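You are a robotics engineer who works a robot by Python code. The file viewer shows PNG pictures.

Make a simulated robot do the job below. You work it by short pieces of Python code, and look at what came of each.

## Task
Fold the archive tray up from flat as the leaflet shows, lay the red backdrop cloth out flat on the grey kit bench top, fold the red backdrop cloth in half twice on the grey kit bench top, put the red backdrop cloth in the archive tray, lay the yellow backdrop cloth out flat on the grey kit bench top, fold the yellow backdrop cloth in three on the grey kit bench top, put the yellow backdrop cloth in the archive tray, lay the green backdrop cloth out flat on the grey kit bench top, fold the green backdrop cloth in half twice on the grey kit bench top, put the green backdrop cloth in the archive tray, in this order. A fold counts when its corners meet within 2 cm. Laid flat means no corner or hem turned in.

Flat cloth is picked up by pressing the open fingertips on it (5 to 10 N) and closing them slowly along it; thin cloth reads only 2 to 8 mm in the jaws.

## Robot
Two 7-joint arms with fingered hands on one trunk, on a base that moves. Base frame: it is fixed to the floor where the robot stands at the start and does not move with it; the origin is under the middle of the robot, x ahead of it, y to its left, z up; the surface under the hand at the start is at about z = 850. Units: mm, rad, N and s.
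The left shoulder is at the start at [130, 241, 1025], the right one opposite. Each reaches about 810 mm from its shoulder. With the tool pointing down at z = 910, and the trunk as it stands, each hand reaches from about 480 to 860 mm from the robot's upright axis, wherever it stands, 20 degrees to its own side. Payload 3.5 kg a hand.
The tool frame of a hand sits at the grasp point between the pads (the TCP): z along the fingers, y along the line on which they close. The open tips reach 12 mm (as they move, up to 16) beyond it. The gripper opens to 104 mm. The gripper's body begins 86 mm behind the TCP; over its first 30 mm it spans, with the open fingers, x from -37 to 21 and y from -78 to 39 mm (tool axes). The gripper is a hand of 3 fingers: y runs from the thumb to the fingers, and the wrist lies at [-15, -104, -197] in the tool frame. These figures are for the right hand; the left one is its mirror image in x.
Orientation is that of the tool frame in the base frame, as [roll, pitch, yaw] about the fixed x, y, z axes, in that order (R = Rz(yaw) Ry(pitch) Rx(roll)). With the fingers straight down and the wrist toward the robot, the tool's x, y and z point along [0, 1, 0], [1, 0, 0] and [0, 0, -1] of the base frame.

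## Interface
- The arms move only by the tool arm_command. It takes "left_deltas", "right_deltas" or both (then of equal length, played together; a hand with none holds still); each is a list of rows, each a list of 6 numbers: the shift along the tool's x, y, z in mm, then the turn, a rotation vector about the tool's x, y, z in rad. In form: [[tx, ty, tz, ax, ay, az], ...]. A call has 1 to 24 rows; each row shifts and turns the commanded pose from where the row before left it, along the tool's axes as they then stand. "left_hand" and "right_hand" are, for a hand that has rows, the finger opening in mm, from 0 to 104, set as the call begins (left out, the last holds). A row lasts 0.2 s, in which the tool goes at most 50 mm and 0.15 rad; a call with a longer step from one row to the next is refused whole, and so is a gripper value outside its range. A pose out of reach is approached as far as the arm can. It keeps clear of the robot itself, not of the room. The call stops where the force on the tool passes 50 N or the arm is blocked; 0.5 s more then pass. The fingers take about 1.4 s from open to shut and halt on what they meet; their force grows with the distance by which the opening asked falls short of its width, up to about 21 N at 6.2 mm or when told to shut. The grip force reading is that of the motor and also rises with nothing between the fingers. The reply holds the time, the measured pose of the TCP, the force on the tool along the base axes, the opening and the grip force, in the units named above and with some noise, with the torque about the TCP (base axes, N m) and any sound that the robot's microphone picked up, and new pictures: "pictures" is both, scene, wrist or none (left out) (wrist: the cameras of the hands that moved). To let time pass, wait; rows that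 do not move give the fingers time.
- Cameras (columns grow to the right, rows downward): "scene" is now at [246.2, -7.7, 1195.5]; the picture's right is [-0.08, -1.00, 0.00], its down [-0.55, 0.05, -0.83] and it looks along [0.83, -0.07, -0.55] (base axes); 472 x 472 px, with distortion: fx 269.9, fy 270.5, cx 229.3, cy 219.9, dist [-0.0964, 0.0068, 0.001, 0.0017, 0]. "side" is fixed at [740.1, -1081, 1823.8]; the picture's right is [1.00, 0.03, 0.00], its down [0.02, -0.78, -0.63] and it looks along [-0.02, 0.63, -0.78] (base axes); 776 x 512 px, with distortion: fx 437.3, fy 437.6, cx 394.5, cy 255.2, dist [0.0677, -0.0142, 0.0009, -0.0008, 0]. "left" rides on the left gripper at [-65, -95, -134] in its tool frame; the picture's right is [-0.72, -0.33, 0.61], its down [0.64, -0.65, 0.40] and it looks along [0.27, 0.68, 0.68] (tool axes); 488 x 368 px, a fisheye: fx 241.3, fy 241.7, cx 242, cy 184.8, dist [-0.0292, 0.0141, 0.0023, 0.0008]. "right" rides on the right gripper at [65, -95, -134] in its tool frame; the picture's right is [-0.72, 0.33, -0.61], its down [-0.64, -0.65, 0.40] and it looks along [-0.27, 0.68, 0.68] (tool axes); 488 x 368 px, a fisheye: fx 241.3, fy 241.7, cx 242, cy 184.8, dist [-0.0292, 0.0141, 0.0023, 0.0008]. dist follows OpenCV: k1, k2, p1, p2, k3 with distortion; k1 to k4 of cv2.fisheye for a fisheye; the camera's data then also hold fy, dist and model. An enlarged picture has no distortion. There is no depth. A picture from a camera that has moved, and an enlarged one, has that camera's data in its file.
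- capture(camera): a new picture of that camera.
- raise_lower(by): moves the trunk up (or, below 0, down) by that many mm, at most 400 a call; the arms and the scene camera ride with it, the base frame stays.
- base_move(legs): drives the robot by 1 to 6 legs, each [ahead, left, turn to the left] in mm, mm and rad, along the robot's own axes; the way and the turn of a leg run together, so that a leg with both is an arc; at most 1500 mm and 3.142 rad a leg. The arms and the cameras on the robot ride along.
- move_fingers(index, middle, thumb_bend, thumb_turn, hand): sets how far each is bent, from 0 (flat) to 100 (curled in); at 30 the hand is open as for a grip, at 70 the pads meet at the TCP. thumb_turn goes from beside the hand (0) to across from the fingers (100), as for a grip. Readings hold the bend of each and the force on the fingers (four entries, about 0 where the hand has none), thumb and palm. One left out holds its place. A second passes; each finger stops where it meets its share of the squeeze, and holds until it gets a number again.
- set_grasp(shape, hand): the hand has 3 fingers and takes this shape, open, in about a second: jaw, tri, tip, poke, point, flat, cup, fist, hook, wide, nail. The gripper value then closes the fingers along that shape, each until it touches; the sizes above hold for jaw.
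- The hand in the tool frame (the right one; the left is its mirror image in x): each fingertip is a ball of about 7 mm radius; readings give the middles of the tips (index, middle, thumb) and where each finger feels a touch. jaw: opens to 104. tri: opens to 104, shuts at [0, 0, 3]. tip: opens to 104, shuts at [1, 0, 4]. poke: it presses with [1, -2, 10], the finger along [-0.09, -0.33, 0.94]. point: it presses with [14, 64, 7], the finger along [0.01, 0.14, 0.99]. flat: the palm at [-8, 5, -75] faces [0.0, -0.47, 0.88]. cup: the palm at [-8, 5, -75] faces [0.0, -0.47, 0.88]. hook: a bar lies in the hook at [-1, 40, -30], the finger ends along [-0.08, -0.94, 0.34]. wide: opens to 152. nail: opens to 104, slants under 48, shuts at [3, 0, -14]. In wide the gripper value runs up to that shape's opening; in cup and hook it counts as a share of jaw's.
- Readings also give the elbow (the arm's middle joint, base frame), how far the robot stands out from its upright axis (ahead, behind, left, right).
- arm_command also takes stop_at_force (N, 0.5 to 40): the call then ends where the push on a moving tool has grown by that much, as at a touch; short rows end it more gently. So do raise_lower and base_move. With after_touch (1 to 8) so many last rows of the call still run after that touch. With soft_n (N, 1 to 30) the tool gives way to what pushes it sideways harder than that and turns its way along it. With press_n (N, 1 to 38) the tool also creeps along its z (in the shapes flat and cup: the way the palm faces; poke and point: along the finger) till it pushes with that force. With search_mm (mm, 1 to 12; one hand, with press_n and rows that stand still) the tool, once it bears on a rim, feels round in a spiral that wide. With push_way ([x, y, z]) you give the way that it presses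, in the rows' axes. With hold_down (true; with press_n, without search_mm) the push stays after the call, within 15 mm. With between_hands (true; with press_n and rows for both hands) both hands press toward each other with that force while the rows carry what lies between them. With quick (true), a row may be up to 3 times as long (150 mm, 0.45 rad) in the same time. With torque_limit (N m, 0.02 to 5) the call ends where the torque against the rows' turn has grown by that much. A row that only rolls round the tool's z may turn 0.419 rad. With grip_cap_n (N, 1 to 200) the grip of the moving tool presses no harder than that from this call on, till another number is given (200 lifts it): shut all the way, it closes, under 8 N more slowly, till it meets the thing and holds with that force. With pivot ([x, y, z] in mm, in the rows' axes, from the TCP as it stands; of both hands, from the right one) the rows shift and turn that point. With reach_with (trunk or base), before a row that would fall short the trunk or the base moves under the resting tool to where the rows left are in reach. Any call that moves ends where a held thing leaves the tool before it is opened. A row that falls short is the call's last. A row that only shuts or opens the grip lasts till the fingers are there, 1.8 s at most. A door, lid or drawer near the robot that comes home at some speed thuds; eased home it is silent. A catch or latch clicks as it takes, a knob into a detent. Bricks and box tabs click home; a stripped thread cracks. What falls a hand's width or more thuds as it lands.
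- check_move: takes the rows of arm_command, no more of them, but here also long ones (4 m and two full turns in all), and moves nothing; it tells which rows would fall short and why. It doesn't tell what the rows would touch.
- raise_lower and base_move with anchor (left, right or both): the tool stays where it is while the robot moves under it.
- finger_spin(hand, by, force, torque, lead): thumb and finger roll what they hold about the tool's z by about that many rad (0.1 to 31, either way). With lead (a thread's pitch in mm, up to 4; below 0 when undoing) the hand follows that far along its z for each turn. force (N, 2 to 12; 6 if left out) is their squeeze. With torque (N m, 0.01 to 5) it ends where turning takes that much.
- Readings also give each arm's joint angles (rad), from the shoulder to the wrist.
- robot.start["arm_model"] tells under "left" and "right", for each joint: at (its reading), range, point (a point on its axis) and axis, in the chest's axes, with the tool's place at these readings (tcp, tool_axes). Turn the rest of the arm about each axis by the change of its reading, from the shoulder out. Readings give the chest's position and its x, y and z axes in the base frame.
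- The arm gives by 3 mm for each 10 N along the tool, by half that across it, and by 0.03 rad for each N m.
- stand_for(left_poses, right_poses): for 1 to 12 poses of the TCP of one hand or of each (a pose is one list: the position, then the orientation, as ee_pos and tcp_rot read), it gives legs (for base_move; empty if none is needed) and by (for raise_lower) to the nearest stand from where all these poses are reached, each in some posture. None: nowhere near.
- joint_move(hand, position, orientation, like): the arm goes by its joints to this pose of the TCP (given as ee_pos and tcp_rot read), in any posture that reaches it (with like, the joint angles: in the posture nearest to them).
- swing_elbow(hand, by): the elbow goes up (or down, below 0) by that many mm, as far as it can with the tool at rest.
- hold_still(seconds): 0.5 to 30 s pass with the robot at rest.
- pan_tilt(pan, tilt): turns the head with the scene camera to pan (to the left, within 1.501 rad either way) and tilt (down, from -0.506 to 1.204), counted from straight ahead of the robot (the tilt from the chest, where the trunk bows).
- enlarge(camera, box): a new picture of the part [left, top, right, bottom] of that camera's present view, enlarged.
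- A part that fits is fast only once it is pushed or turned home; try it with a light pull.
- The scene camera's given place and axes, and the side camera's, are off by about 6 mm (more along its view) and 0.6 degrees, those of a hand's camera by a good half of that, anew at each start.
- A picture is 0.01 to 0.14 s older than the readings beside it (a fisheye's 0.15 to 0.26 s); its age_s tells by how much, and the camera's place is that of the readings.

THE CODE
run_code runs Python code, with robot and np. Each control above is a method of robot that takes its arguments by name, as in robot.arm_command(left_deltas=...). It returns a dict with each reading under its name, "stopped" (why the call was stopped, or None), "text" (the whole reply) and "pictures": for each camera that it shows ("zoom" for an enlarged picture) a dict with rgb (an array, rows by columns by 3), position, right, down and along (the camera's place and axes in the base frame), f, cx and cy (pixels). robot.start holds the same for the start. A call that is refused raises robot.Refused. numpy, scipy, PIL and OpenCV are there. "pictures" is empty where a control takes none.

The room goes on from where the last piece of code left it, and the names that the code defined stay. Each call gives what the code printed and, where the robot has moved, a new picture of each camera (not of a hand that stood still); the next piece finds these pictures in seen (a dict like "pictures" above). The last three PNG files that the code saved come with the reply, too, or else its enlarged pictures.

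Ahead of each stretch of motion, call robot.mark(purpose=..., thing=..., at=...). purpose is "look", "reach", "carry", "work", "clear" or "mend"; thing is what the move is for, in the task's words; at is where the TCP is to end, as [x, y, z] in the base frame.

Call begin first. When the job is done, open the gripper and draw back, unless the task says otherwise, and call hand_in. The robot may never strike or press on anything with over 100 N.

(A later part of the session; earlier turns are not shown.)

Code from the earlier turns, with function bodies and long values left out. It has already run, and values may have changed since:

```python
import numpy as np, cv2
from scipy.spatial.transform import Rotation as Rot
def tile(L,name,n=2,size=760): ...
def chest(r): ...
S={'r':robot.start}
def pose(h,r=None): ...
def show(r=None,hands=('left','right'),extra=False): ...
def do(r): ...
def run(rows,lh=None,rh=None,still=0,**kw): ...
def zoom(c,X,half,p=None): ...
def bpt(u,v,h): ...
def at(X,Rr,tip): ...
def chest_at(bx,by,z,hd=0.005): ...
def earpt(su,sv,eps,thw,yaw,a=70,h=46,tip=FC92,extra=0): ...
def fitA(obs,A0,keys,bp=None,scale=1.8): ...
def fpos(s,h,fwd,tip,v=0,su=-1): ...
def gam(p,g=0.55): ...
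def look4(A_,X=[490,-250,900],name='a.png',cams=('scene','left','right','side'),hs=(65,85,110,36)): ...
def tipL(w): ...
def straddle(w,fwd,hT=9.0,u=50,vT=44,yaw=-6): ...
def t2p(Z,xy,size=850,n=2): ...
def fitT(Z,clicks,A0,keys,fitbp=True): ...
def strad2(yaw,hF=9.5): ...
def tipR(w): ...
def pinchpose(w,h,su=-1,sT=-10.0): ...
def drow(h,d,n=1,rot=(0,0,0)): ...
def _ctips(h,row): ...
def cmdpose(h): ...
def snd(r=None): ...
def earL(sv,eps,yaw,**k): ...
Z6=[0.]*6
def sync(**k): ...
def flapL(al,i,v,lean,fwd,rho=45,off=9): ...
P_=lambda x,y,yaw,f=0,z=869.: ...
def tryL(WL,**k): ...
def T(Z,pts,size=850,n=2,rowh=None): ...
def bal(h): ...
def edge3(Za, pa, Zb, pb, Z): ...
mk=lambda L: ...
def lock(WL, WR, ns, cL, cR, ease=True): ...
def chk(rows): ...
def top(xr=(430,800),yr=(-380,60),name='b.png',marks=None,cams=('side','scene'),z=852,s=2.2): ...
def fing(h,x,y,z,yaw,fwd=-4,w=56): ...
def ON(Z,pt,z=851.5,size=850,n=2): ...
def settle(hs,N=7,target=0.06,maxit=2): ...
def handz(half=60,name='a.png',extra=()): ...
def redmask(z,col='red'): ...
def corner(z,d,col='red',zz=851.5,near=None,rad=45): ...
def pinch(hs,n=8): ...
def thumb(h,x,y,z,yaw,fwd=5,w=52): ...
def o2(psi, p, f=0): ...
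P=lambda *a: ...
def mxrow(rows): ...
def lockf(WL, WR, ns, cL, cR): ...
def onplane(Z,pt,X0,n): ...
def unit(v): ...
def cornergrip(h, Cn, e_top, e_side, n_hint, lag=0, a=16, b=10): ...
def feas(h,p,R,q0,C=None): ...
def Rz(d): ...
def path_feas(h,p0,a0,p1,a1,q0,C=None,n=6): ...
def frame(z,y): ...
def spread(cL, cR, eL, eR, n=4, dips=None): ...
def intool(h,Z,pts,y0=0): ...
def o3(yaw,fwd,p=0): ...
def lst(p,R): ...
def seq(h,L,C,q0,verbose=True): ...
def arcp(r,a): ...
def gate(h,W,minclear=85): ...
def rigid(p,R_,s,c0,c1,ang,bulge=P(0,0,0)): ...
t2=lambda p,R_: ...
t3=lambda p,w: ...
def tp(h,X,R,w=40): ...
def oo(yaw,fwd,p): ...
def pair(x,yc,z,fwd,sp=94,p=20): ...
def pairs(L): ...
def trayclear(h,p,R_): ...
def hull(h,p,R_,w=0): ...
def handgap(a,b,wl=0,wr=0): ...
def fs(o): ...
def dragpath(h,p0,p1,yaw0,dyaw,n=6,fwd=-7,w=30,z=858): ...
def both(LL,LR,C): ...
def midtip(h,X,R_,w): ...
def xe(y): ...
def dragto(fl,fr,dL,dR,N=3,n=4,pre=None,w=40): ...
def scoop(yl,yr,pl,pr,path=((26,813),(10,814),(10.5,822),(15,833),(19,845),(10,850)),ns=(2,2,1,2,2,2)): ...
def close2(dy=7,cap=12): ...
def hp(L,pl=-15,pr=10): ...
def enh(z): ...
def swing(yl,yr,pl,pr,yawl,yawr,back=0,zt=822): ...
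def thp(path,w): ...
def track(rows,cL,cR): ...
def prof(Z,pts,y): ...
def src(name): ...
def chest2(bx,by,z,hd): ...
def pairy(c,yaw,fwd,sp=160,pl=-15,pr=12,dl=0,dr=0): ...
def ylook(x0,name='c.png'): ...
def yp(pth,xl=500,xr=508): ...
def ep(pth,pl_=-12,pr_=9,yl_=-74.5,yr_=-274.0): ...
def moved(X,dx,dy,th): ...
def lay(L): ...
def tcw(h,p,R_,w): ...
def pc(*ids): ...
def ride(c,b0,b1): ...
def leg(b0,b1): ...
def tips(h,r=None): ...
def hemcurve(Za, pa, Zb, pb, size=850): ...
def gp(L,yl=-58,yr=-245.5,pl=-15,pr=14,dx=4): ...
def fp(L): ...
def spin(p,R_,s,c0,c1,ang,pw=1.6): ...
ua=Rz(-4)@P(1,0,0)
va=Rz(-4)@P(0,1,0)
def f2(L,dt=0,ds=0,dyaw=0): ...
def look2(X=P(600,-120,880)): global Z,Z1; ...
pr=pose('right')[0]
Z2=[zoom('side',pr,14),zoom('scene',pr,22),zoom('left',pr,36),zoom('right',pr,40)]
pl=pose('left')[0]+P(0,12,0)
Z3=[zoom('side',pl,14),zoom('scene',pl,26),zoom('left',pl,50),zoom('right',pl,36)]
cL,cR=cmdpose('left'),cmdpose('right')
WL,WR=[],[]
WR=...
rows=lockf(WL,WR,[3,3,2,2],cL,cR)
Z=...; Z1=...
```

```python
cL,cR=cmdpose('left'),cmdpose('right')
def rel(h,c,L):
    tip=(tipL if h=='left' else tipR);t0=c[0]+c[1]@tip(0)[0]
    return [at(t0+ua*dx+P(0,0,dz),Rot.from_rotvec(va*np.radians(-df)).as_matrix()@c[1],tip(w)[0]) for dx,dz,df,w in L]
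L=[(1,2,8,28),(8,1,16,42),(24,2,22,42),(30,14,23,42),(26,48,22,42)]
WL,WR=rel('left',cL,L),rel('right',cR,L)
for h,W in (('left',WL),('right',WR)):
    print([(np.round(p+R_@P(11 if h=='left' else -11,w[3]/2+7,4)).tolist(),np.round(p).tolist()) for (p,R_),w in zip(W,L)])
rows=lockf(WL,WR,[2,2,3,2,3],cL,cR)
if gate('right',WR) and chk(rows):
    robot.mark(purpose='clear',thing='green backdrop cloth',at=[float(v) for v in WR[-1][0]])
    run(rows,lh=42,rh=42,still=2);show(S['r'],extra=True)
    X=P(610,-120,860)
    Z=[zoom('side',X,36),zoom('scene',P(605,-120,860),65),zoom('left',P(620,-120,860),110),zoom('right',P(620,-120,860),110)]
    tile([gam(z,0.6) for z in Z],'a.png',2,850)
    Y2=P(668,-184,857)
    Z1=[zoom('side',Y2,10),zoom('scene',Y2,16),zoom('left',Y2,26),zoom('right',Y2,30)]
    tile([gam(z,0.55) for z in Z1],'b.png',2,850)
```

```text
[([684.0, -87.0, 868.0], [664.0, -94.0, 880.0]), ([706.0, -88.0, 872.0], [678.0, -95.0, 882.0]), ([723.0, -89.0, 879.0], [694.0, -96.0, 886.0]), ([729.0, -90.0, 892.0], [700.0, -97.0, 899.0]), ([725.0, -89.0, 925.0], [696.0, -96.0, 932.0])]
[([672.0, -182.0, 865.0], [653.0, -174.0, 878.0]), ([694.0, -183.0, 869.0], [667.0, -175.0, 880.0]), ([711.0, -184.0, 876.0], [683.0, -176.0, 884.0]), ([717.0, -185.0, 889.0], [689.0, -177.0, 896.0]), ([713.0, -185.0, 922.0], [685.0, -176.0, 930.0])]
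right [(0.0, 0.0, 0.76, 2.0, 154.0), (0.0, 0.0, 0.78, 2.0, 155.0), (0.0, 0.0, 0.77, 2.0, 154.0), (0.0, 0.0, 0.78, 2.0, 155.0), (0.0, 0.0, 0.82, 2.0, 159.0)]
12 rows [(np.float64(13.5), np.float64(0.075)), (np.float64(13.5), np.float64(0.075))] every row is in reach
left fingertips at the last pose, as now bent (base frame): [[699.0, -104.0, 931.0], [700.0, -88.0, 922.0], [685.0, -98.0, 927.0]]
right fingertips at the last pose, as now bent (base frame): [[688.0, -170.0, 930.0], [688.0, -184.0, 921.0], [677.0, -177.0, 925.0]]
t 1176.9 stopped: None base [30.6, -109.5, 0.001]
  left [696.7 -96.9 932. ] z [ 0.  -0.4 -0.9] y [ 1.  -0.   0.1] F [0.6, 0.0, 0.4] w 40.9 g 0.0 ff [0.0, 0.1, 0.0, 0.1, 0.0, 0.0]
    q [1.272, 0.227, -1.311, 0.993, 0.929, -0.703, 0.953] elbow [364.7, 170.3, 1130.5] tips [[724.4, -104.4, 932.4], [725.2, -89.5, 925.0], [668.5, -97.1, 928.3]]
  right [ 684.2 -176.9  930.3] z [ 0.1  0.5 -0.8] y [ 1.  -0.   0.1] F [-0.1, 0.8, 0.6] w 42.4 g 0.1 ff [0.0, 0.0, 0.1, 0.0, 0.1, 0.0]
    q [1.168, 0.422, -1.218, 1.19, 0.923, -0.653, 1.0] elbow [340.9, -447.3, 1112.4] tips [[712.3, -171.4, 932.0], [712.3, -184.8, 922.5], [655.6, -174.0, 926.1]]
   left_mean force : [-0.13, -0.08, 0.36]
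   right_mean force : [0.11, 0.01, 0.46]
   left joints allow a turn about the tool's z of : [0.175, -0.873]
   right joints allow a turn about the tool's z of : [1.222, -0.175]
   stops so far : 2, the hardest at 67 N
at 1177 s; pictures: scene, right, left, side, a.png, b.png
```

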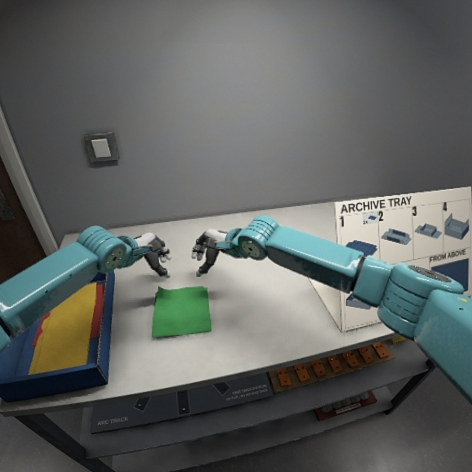

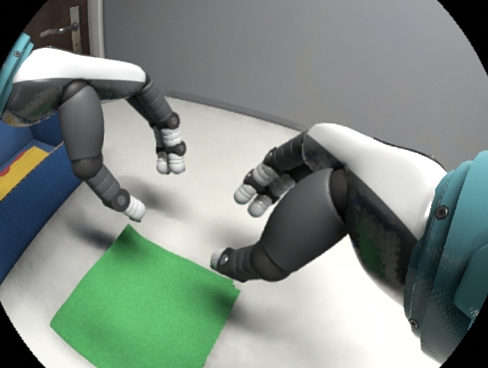

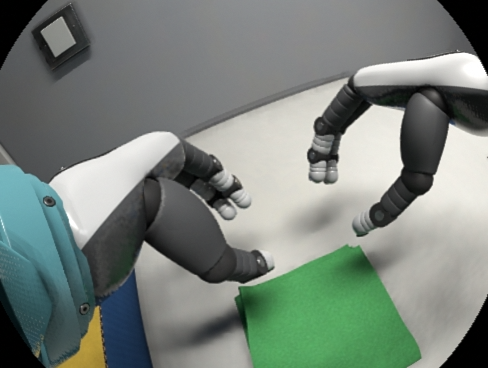

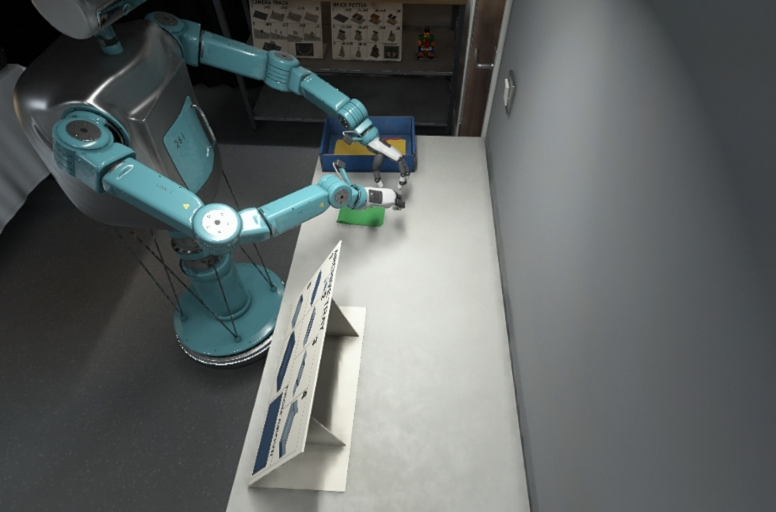

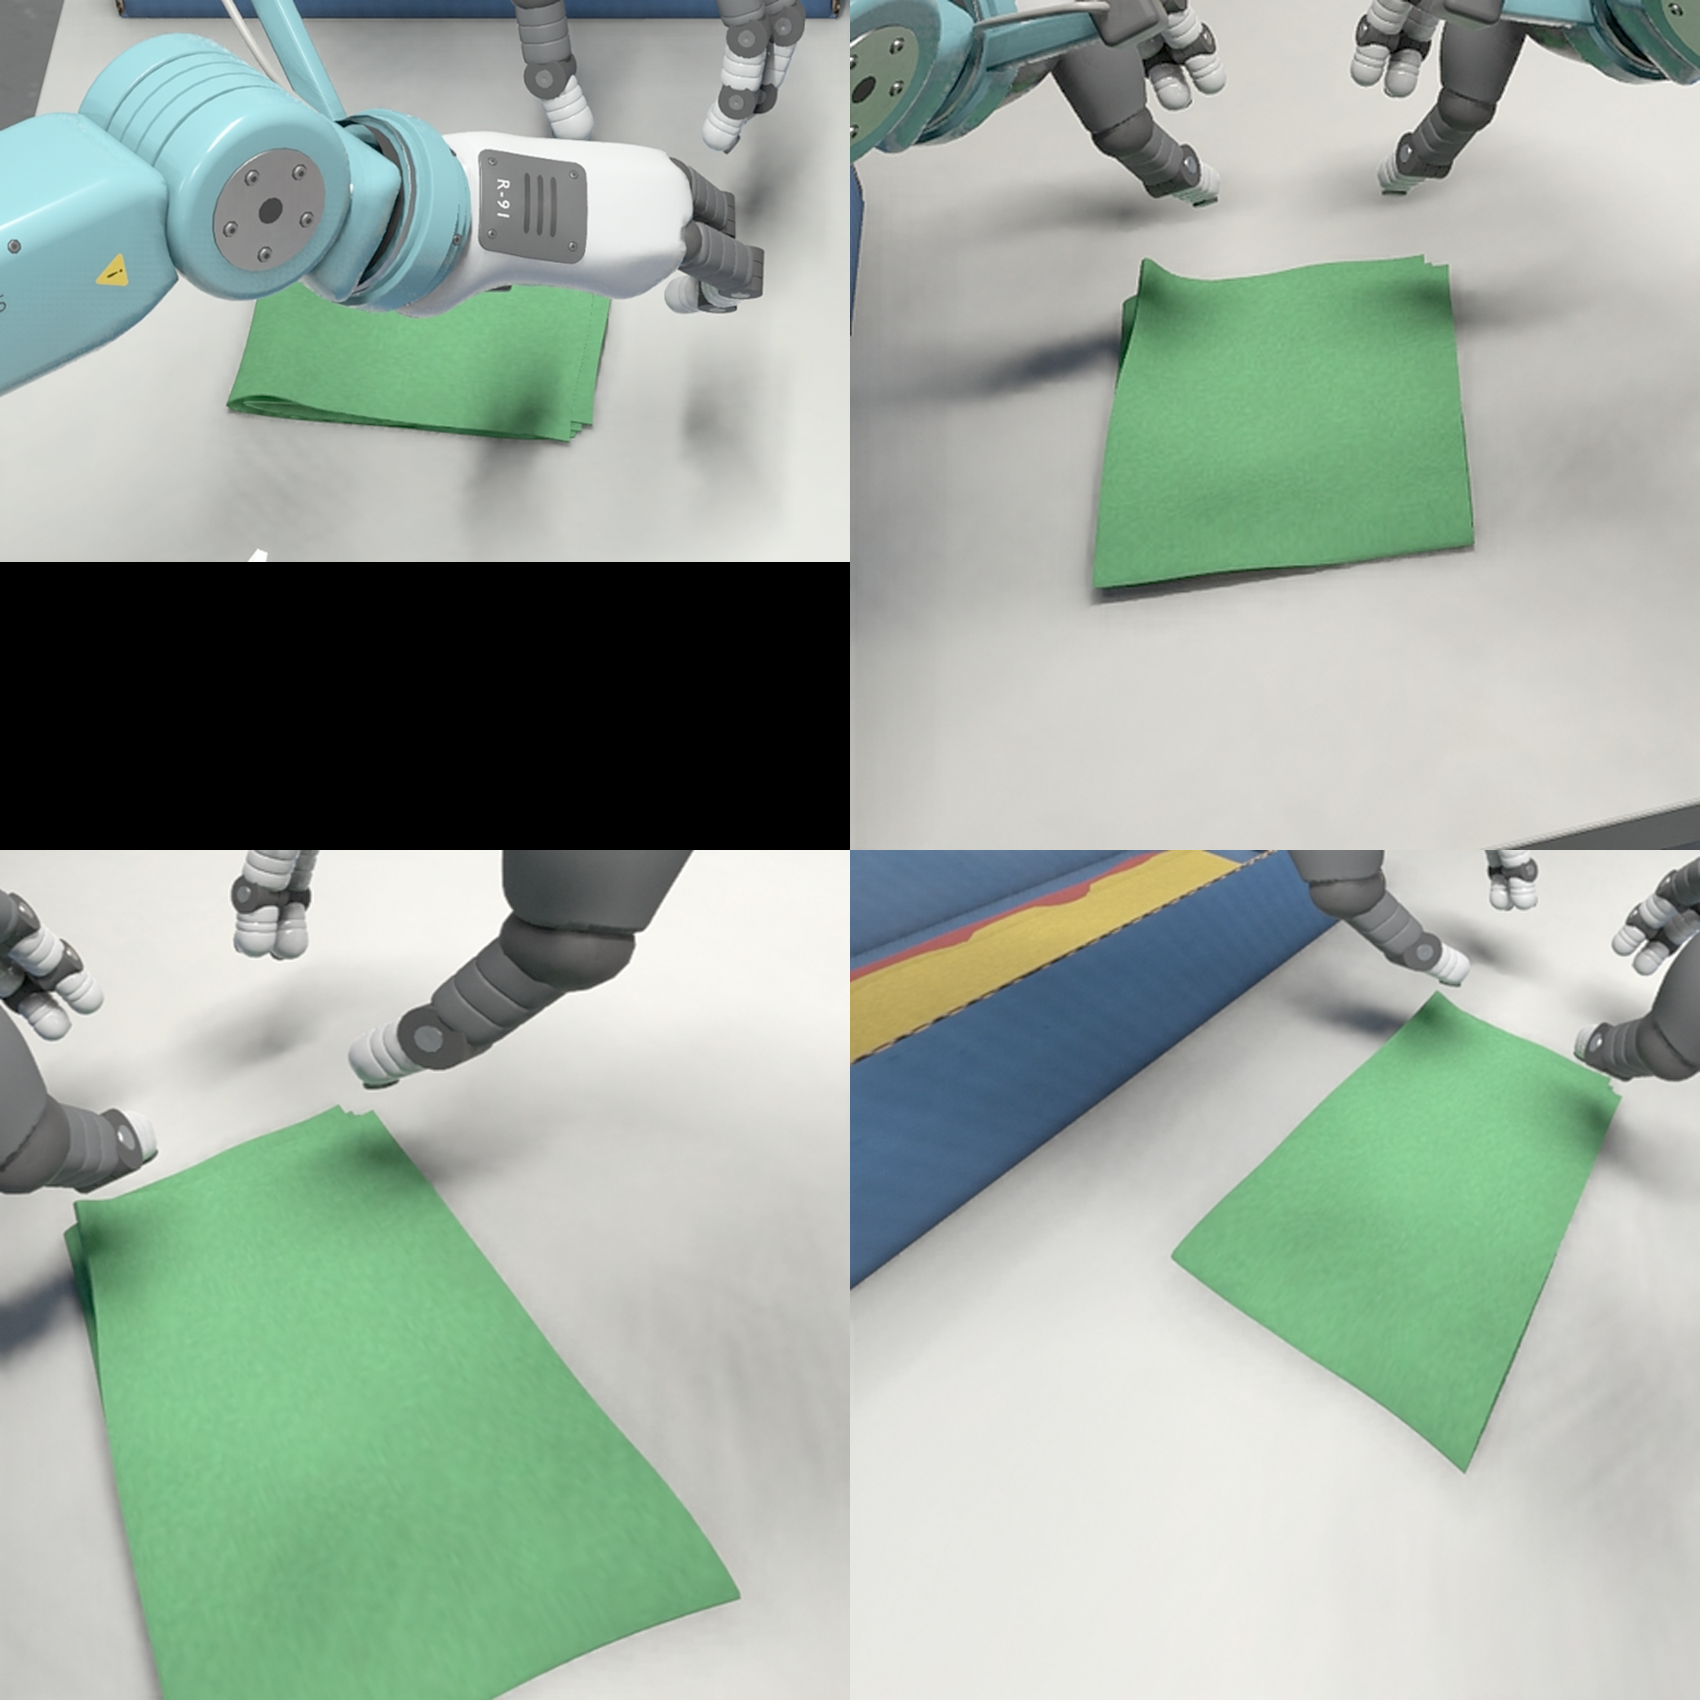

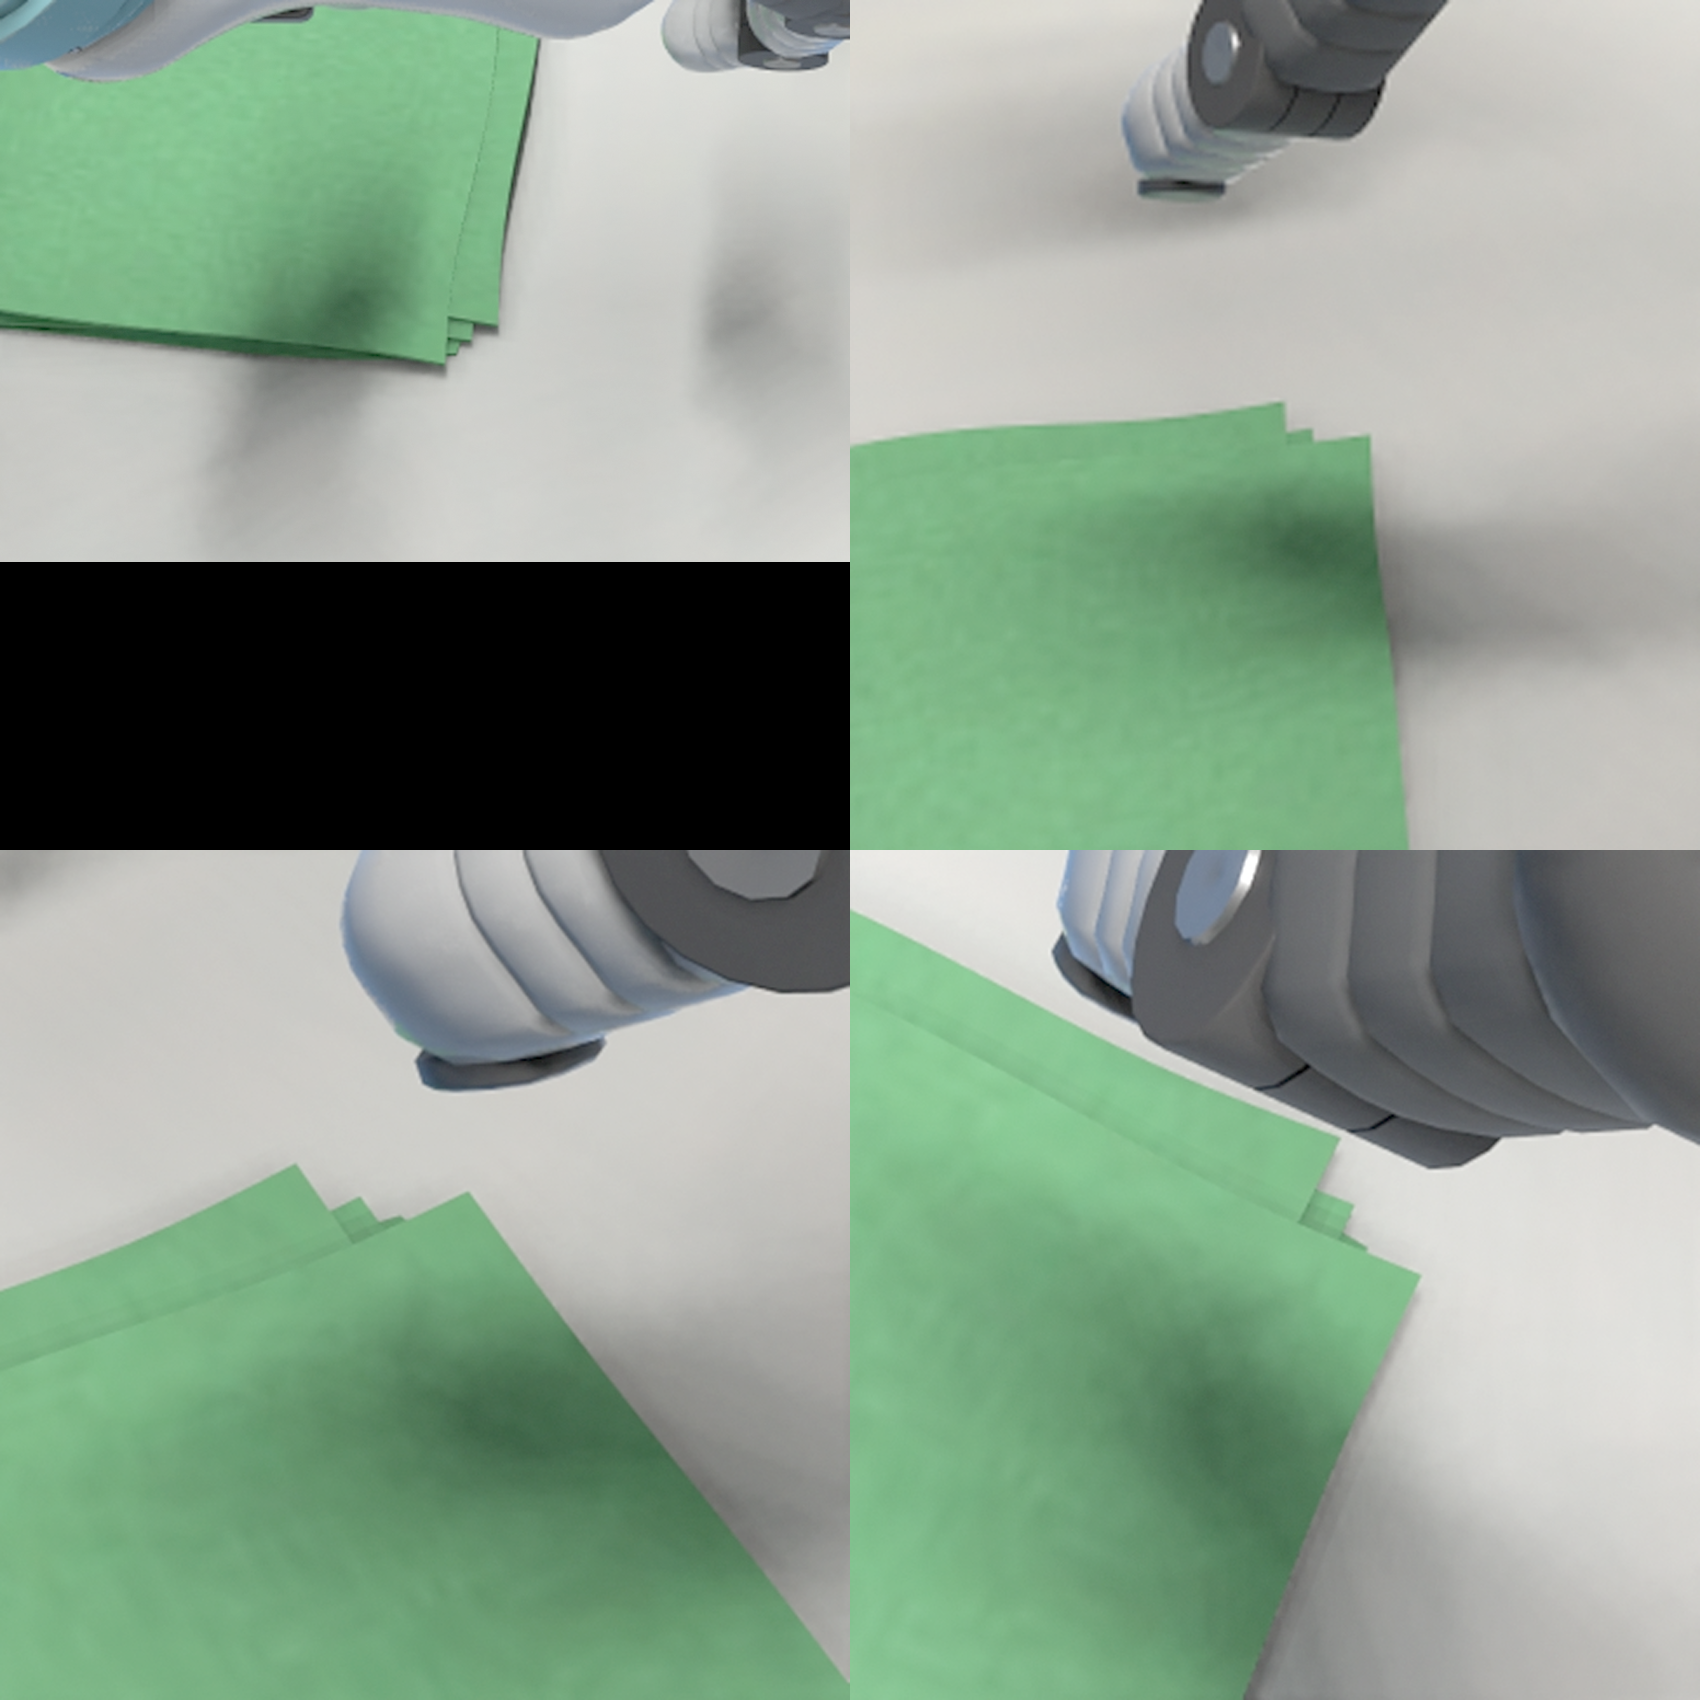

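```python
c_top=T(Z1,[(445,363),(1370,435),(469,1192),(1421,1275)])
c_2=T(Z1,[(498,326),(1284,402),(296,1163),(1340,1138)])
c_3=T(Z1,[(472,340),(1312,429),(360,1197),(1354,1205)])
c_4=T(Z1,[(458,354),(403,1217),(1368,1248)])
Cs=np.array([c_top,c_2,c_3,c_4]);print(np.round(np.linalg.norm(Cs[:,None]-Cs[None],axis=2),1))
print('spine end top');st=T(Z,[(1143,259),(76,1201),(1437,992)])
print('spine end low');T(Z,[(1122,303),(64,1235)])
print('fold right');fr=T(Z,[(227,405),(1473,545),(740,1597),(1465,1472)])
print('fold left');fl=T(Z,[(1094,586),(1172,1257)])
Y=P(680,-60,870)
Z2=[zoom('side',Y,14),zoom('scene',Y,22),zoom('left',Y,40),zoom('right',Y,30)]
tile([gam(z,0.55) for z in Z2],'a.png',2,850)
```

```text
[ 671.  -194.3  852. ] [0.2 0.3 0.4 0.6] [[670.8, -193.3], [671.6, -194.7], [671.0, -194.4], [672.1, -194.4]]
[ 679.6 -184.9  851.2] [0.2 0.3 0.4 0.7] [[679.4, -184.6], [679.6, -185.2], [679.4, -184.7], [680.4, -184.8]]
[ 675.2 -187.6  850.4] [0.2 0.4 0.4 0.6] [[675.1, -187.9], [674.4, -187.8], [674.6, -187.0], [675.6, -187.6]]
[ 672.8 -189.6  849.2] [0.  0.6 0.6] [[672.9, -191.2], [671.6, -188.7], [672.7, -189.7]]
[[ 0.  12.8  8.1  5.8]
 [12.8  0.   5.3  8.5]
 [ 8.1  5.3  0.   3.3]
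 [ 5.8  8.5  3.3  0. ]]
spine end top
[681.5 -68.5 878.2] [0.5 0.5 0.2] [[707.0, -65.9], [693.6, -64.6], [695.9, -51.6]]
spine end low
[681.6 -56.3 854.3] [0.6 0.6] [[684.4, -56.4], [683.0, -55.1]]
fold right
[ 536.8 -179.1  852.6] [0.6 0.2 0.8 0.4] [[537.1, -177.8], [537.7, -179.4], [535.6, -179.9], [536.8, -178.7]]
fold left
[550.5 -44.3 858.7] [0.7 0.7] [[555.1, -43.7], [549.8, -38.3]]
at 1177 s; pictures: a.png
```

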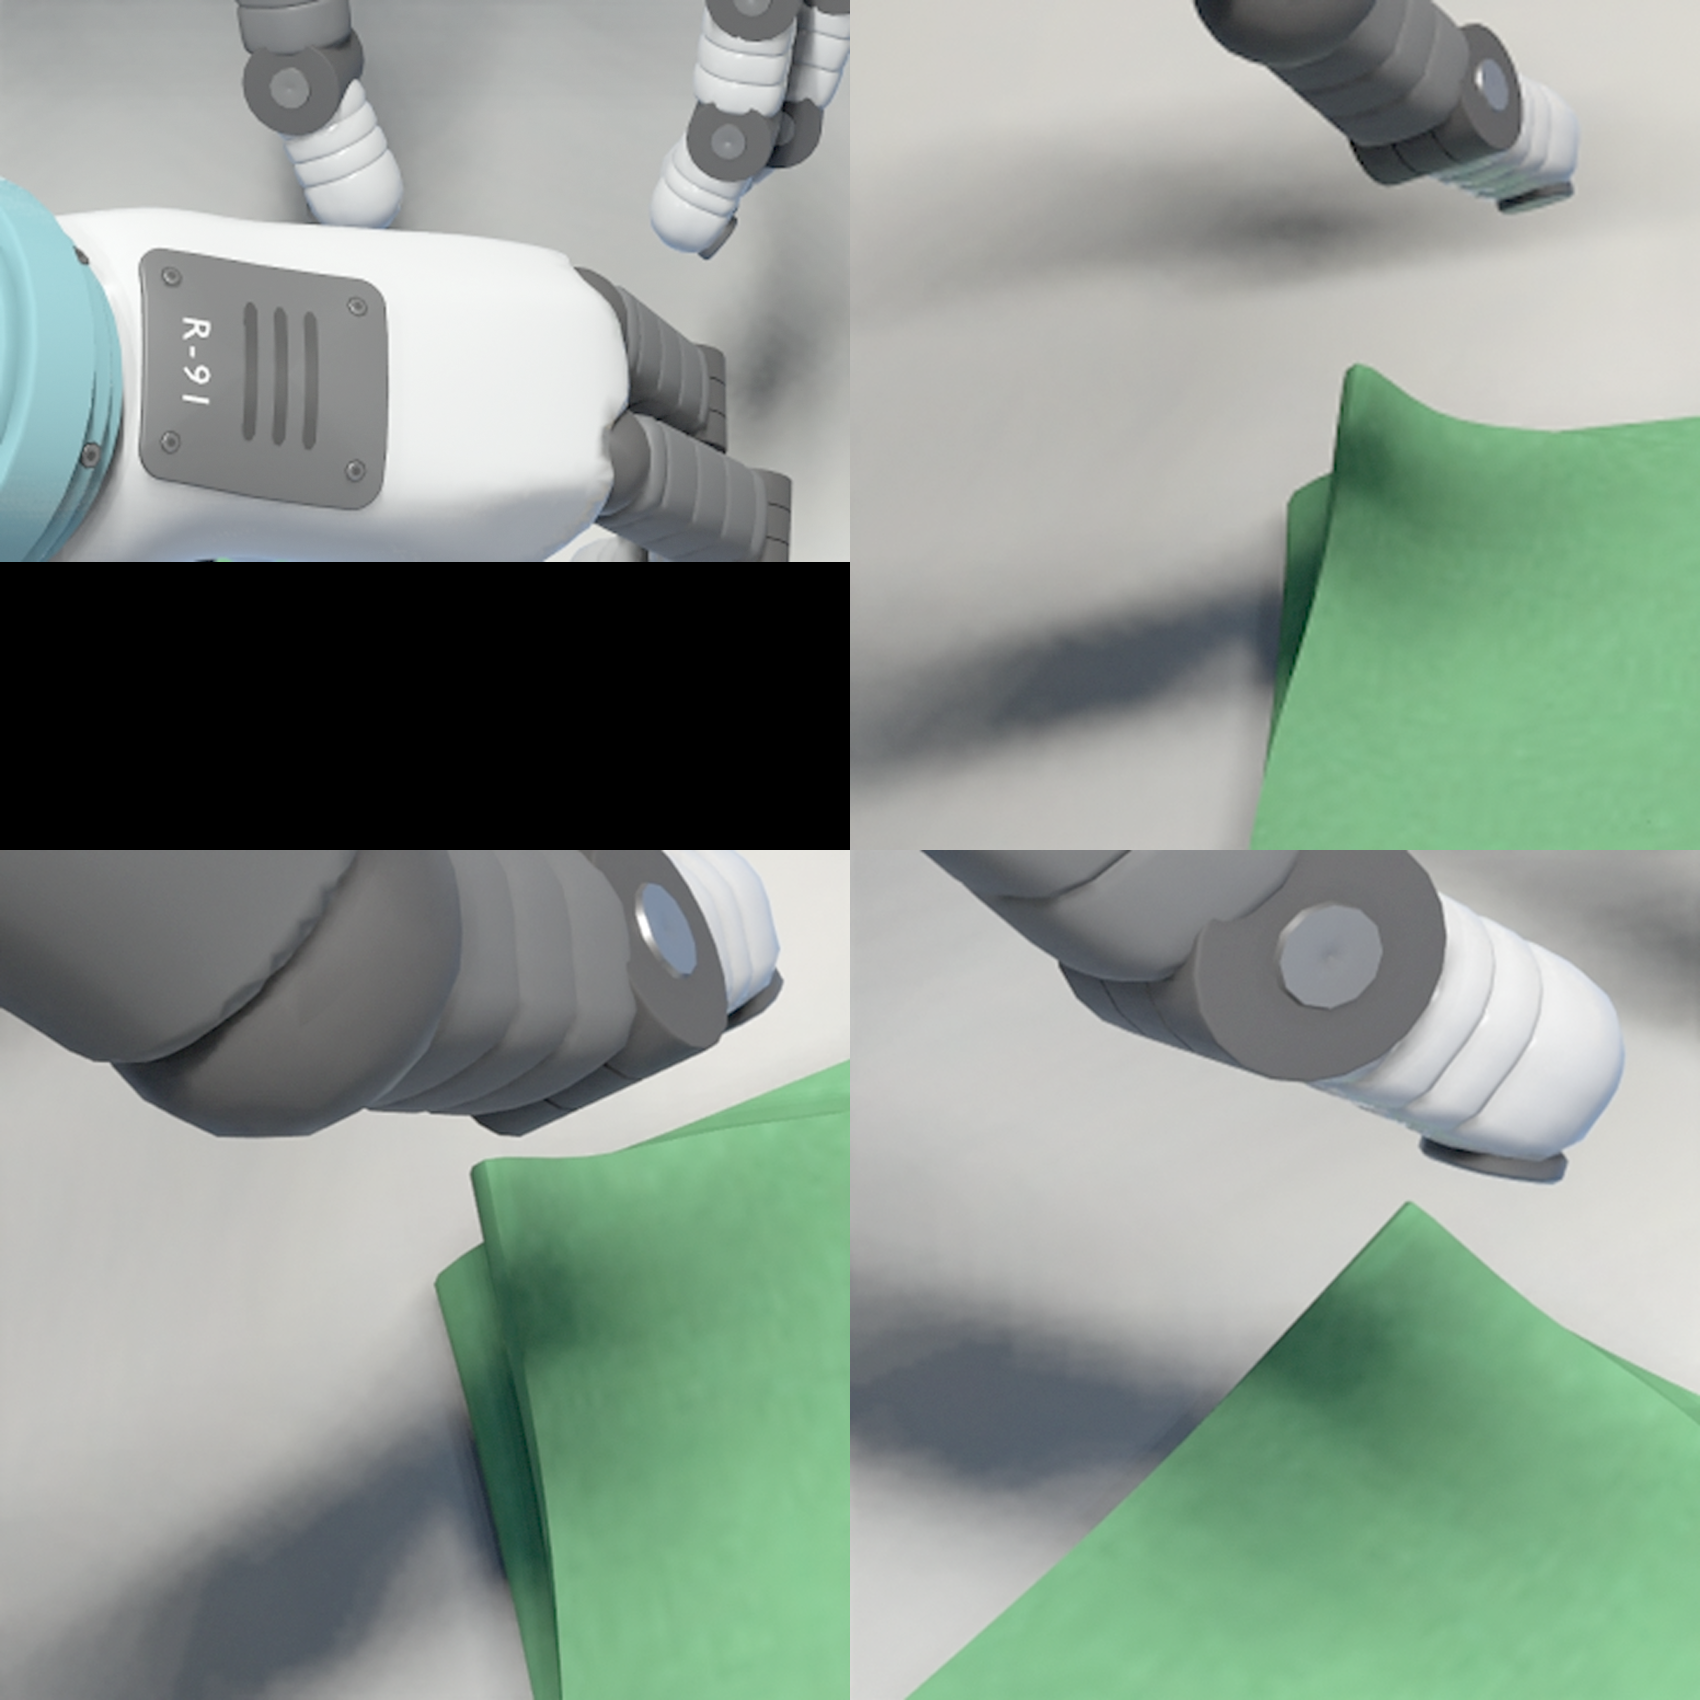

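```python
C=chest(S['r']);cL,cR=cmdpose('left'),cmdpose('right')
for y0 in (-45,-55,-62):
    pR0=P(602,-120,863);RR1=o3(y0,0.6,0);c0=P(602,-120,0);c1=P(484,-112,0)
    W=[(P(640,-215,925),o3(-15,0,14)),(P(604,-124,900),RR1)]+[spin(pR0,RR1,s,c0,c1,182,1.3) for s in np.linspace(0,1,10)]
    print(y0);gate('right',W)
mL=lambda X,R_:at(X,R_,P(11,42/2+7,4))
WL=[mL(P(668,-96,900),o3(-8,0,-12)),mL(P(664,-84,881),o3(-10,0,-4)),mL(P(664,-70,864),o3(-10,0.3,-2))]
gate('left',WL);print([np.round(w[0]) for w in WL])
print([handgap(w,(P(650,-215,925),o3(-10,0,16)),42,42) for w in WL])
```

```text
-45
right [(0.0, 0.0, 0.83, 6.0, 196.0), (0.0, 0.0, 0.28, 2.0, 292.0), (0.0, 0.0, 0.23, 2.0, 303.0), (0.0, 0.0, 0.42, 2.0, 261.0), (0.0, 0.0, 0.57, 2.0, 239.0), (0.0, 0.0, 0.68, 2.0, 226.0), (0.0, 0.0, 0.76, 2.0, 217.0), (0.0, 0.0, 0.79, 2.0, 208.0), (0.0, 0.0, 0.77, 2.0, 200.0), (0.0, 0.0, 0.71, 2.0, 201.0), (0.0, 0.0, 0.6, 2.0, 212.0), (0.0, 0.0, 0.49, 2.0, 236.0)]
-55
right [(0.0, 0.0, 0.83, 6.0, 196.0), (0.0, 0.0, 0.18, 2.0, 318.0), (0.0, 0.0, 0.11, 2.0, 336.0), (0.0, 0.0, 0.34, 2.0, 277.0), (0.0, 0.0, 0.51, 2.0, 247.0), (0.0, 0.0, 0.64, 2.0, 231.0), (0.0, 0.0, 0.74, 2.0, 223.0), (0.0, 0.0, 0.79, 2.0, 214.0), (0.0, 0.0, 0.8, 2.0, 205.0), (0.0, 0.0, 0.76, 2.0, 200.0), (0.0, 0.0, 0.68, 2.0, 205.0), (0.0, 0.0, 0.57, 2.0, 221.0)]
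-62
right [(0.0, 0.0, 0.83, 6.0, 196.0), (0.0, 0.0, 0.09, 2.0, 343.0), (2.0, 0.01, 0.03, 2.0, 359.0), (0.0, 0.0, 0.28, 2.0, 292.0), (0.0, 0.0, 0.46, 2.0, 256.0), (0.0, 0.0, 0.59, 2.0, 239.0), (0.0, 0.0, 0.7, 2.0, 230.0), (0.0, 0.0, 0.71, 3.0, 223.0), (0.0, 0.0, 0.68, 3.0, 215.0), (0.0, 0.0, 0.79, 2.0, 203.0), (0.0, 0.0, 0.73, 2.0, 203.0), (0.0, 0.0, 0.63, 2.0, 214.0)]
left [(0.0, 0.0, 0.65, 2.0, 395.0), (0.0, 0.0, 0.63, 2.0, 407.0), (0.0, 0.0, 0.64, 2.0, 421.0)]
[array([ 639., -102.,  906.]), array([635., -90., 886.]), array([635., -76., 868.])]
[(15.5, 15, 15), (30.3, 15, 15), (50.5, 15, 15)]
at 1177 s; pictures: scene, side
```

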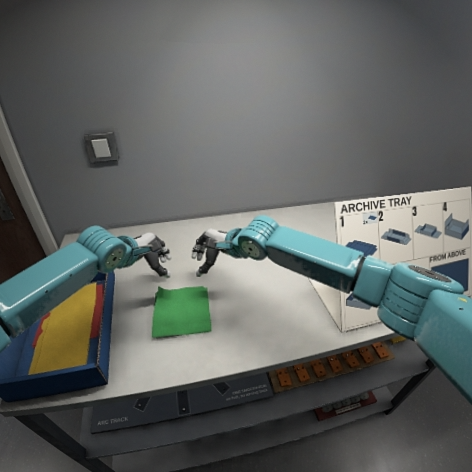

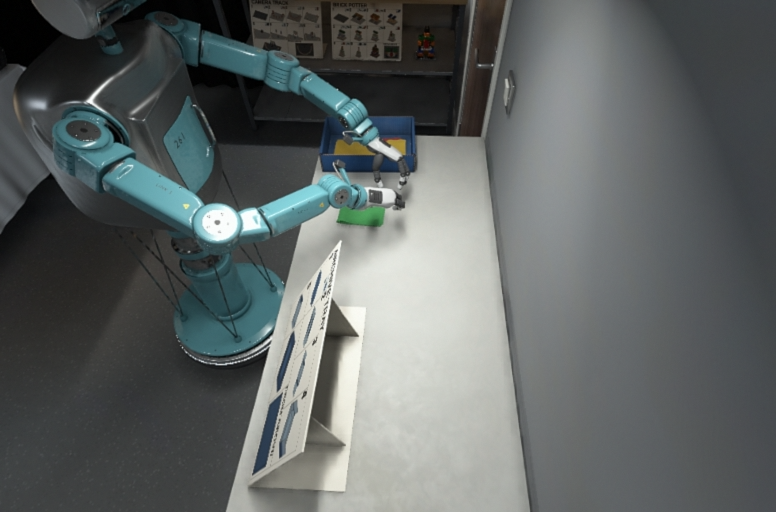

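```python
WL=[mL(P(672,-96,902),o3(-7,0,-15)),mL(P(664,-85,882),o3(-10,0,-5)),mL(P(664,-71,864),o3(-10,0.3,-1))]
WR=[(P(662,-208,928),o3(-6,1,24)),(P(650,-216,926),o3(-10,0,20)),(P(645,-218,925),o3(-12,0,18))]
print([handgap(a,b,42,42) for a,b in zip([cL]+WL,[cR]+WR)])
rows=lockf(WL,WR,[4,3,4],cL,cR)
if gate('right',WR) and chk(rows):
    robot.mark(purpose='work',thing='green backdrop cloth',at=[635,-77,864])
    run(rows)
    do(robot.arm_command(left_deltas=[Z6]*6,press_n=6,hold_down=True));show(S['r'],extra=True);print(S['r']['left_wrist_torque'])
    X=P(610,-120,860);Y=P(672,-66,860)
    Z=[zoom('side',X,36),zoom('scene',P(605,-120,860),65),zoom('left',P(630,-90,860),110),zoom('right',P(620,-120,860),110)]
    tile([gam(z,0.6) for z in Z],'a.png',2,850)
```

```text
[(50.5, 1, 1), (37.8, 15, 15), (38.2, 15, 15), (51.7, 15, 15)]
right [(0.0, 0.0, 0.9, 2.0, 167.0), (0.0, 0.0, 0.91, 2.0, 178.0), (0.0, 0.0, 0.9, 2.0, 184.0)]
11 rows [(np.float64(19.1), np.float64(0.07)), (np.float64(12.0), np.float64(0.046))] every row is in reach
left fingertips at the last pose, as now bent (base frame): [[661.0, -87.0, 864.0], [664.0, -71.0, 864.0], [606.0, -72.0, 865.0]]
right fingertips at the last pose, as now bent (base frame): [[673.0, -217.0, 923.0], [670.0, -233.0, 918.0], [616.0, -211.0, 922.0]]
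t 1181.3 stopped: None base [30.6, -109.5, 0.001]
  left [635.7 -77.6 863.5] z [ 0. -0. -1.] y [ 1.  -0.2  0. ] F [-1.0, 1.1, 6.9] w 41.6 g 0.0 ff [0.0, 0.0, 0.0, 0.0, 0.0, 0.0]
    q [1.26, 0.222, -1.52, 1.168, 0.668, -0.951, 1.028] elbow [358.2, 167.2, 1118.7] tips [[660.5, -88.9, 860.7], [665.1, -71.6, 859.6], [607.8, -72.8, 860.7]]
  right [ 644.5 -218.   925.5] z [ 0.1  0.3 -0.9] y [ 1.  -0.2  0. ] F [-0.3, -0.9, -0.4] w 42.4 g 0.0 ff [0.1, 0.0, 0.0, 0.1, 0.0, 0.0]
    q [1.185, 0.503, -1.272, 1.464, 0.637, -1.056, 1.347] elbow [333.8, -472.8, 1120.8] tips [[673.2, -217.7, 924.2], [670.0, -232.6, 918.2], [616.5, -210.8, 922.4]]
   left_mean force : [-0.33, 0.41, 3.86]
   left_still pressing with : 6
   right_mean force : [-0.2, -0.04, -0.15]
   left joints allow a turn about the tool's z of : [0.524, -0.873]
   stops so far : 2, the hardest at 67 N
[-0.01, -0.14, -0.01]
at 1181 s; pictures: scene, right, left, side, a.png
```

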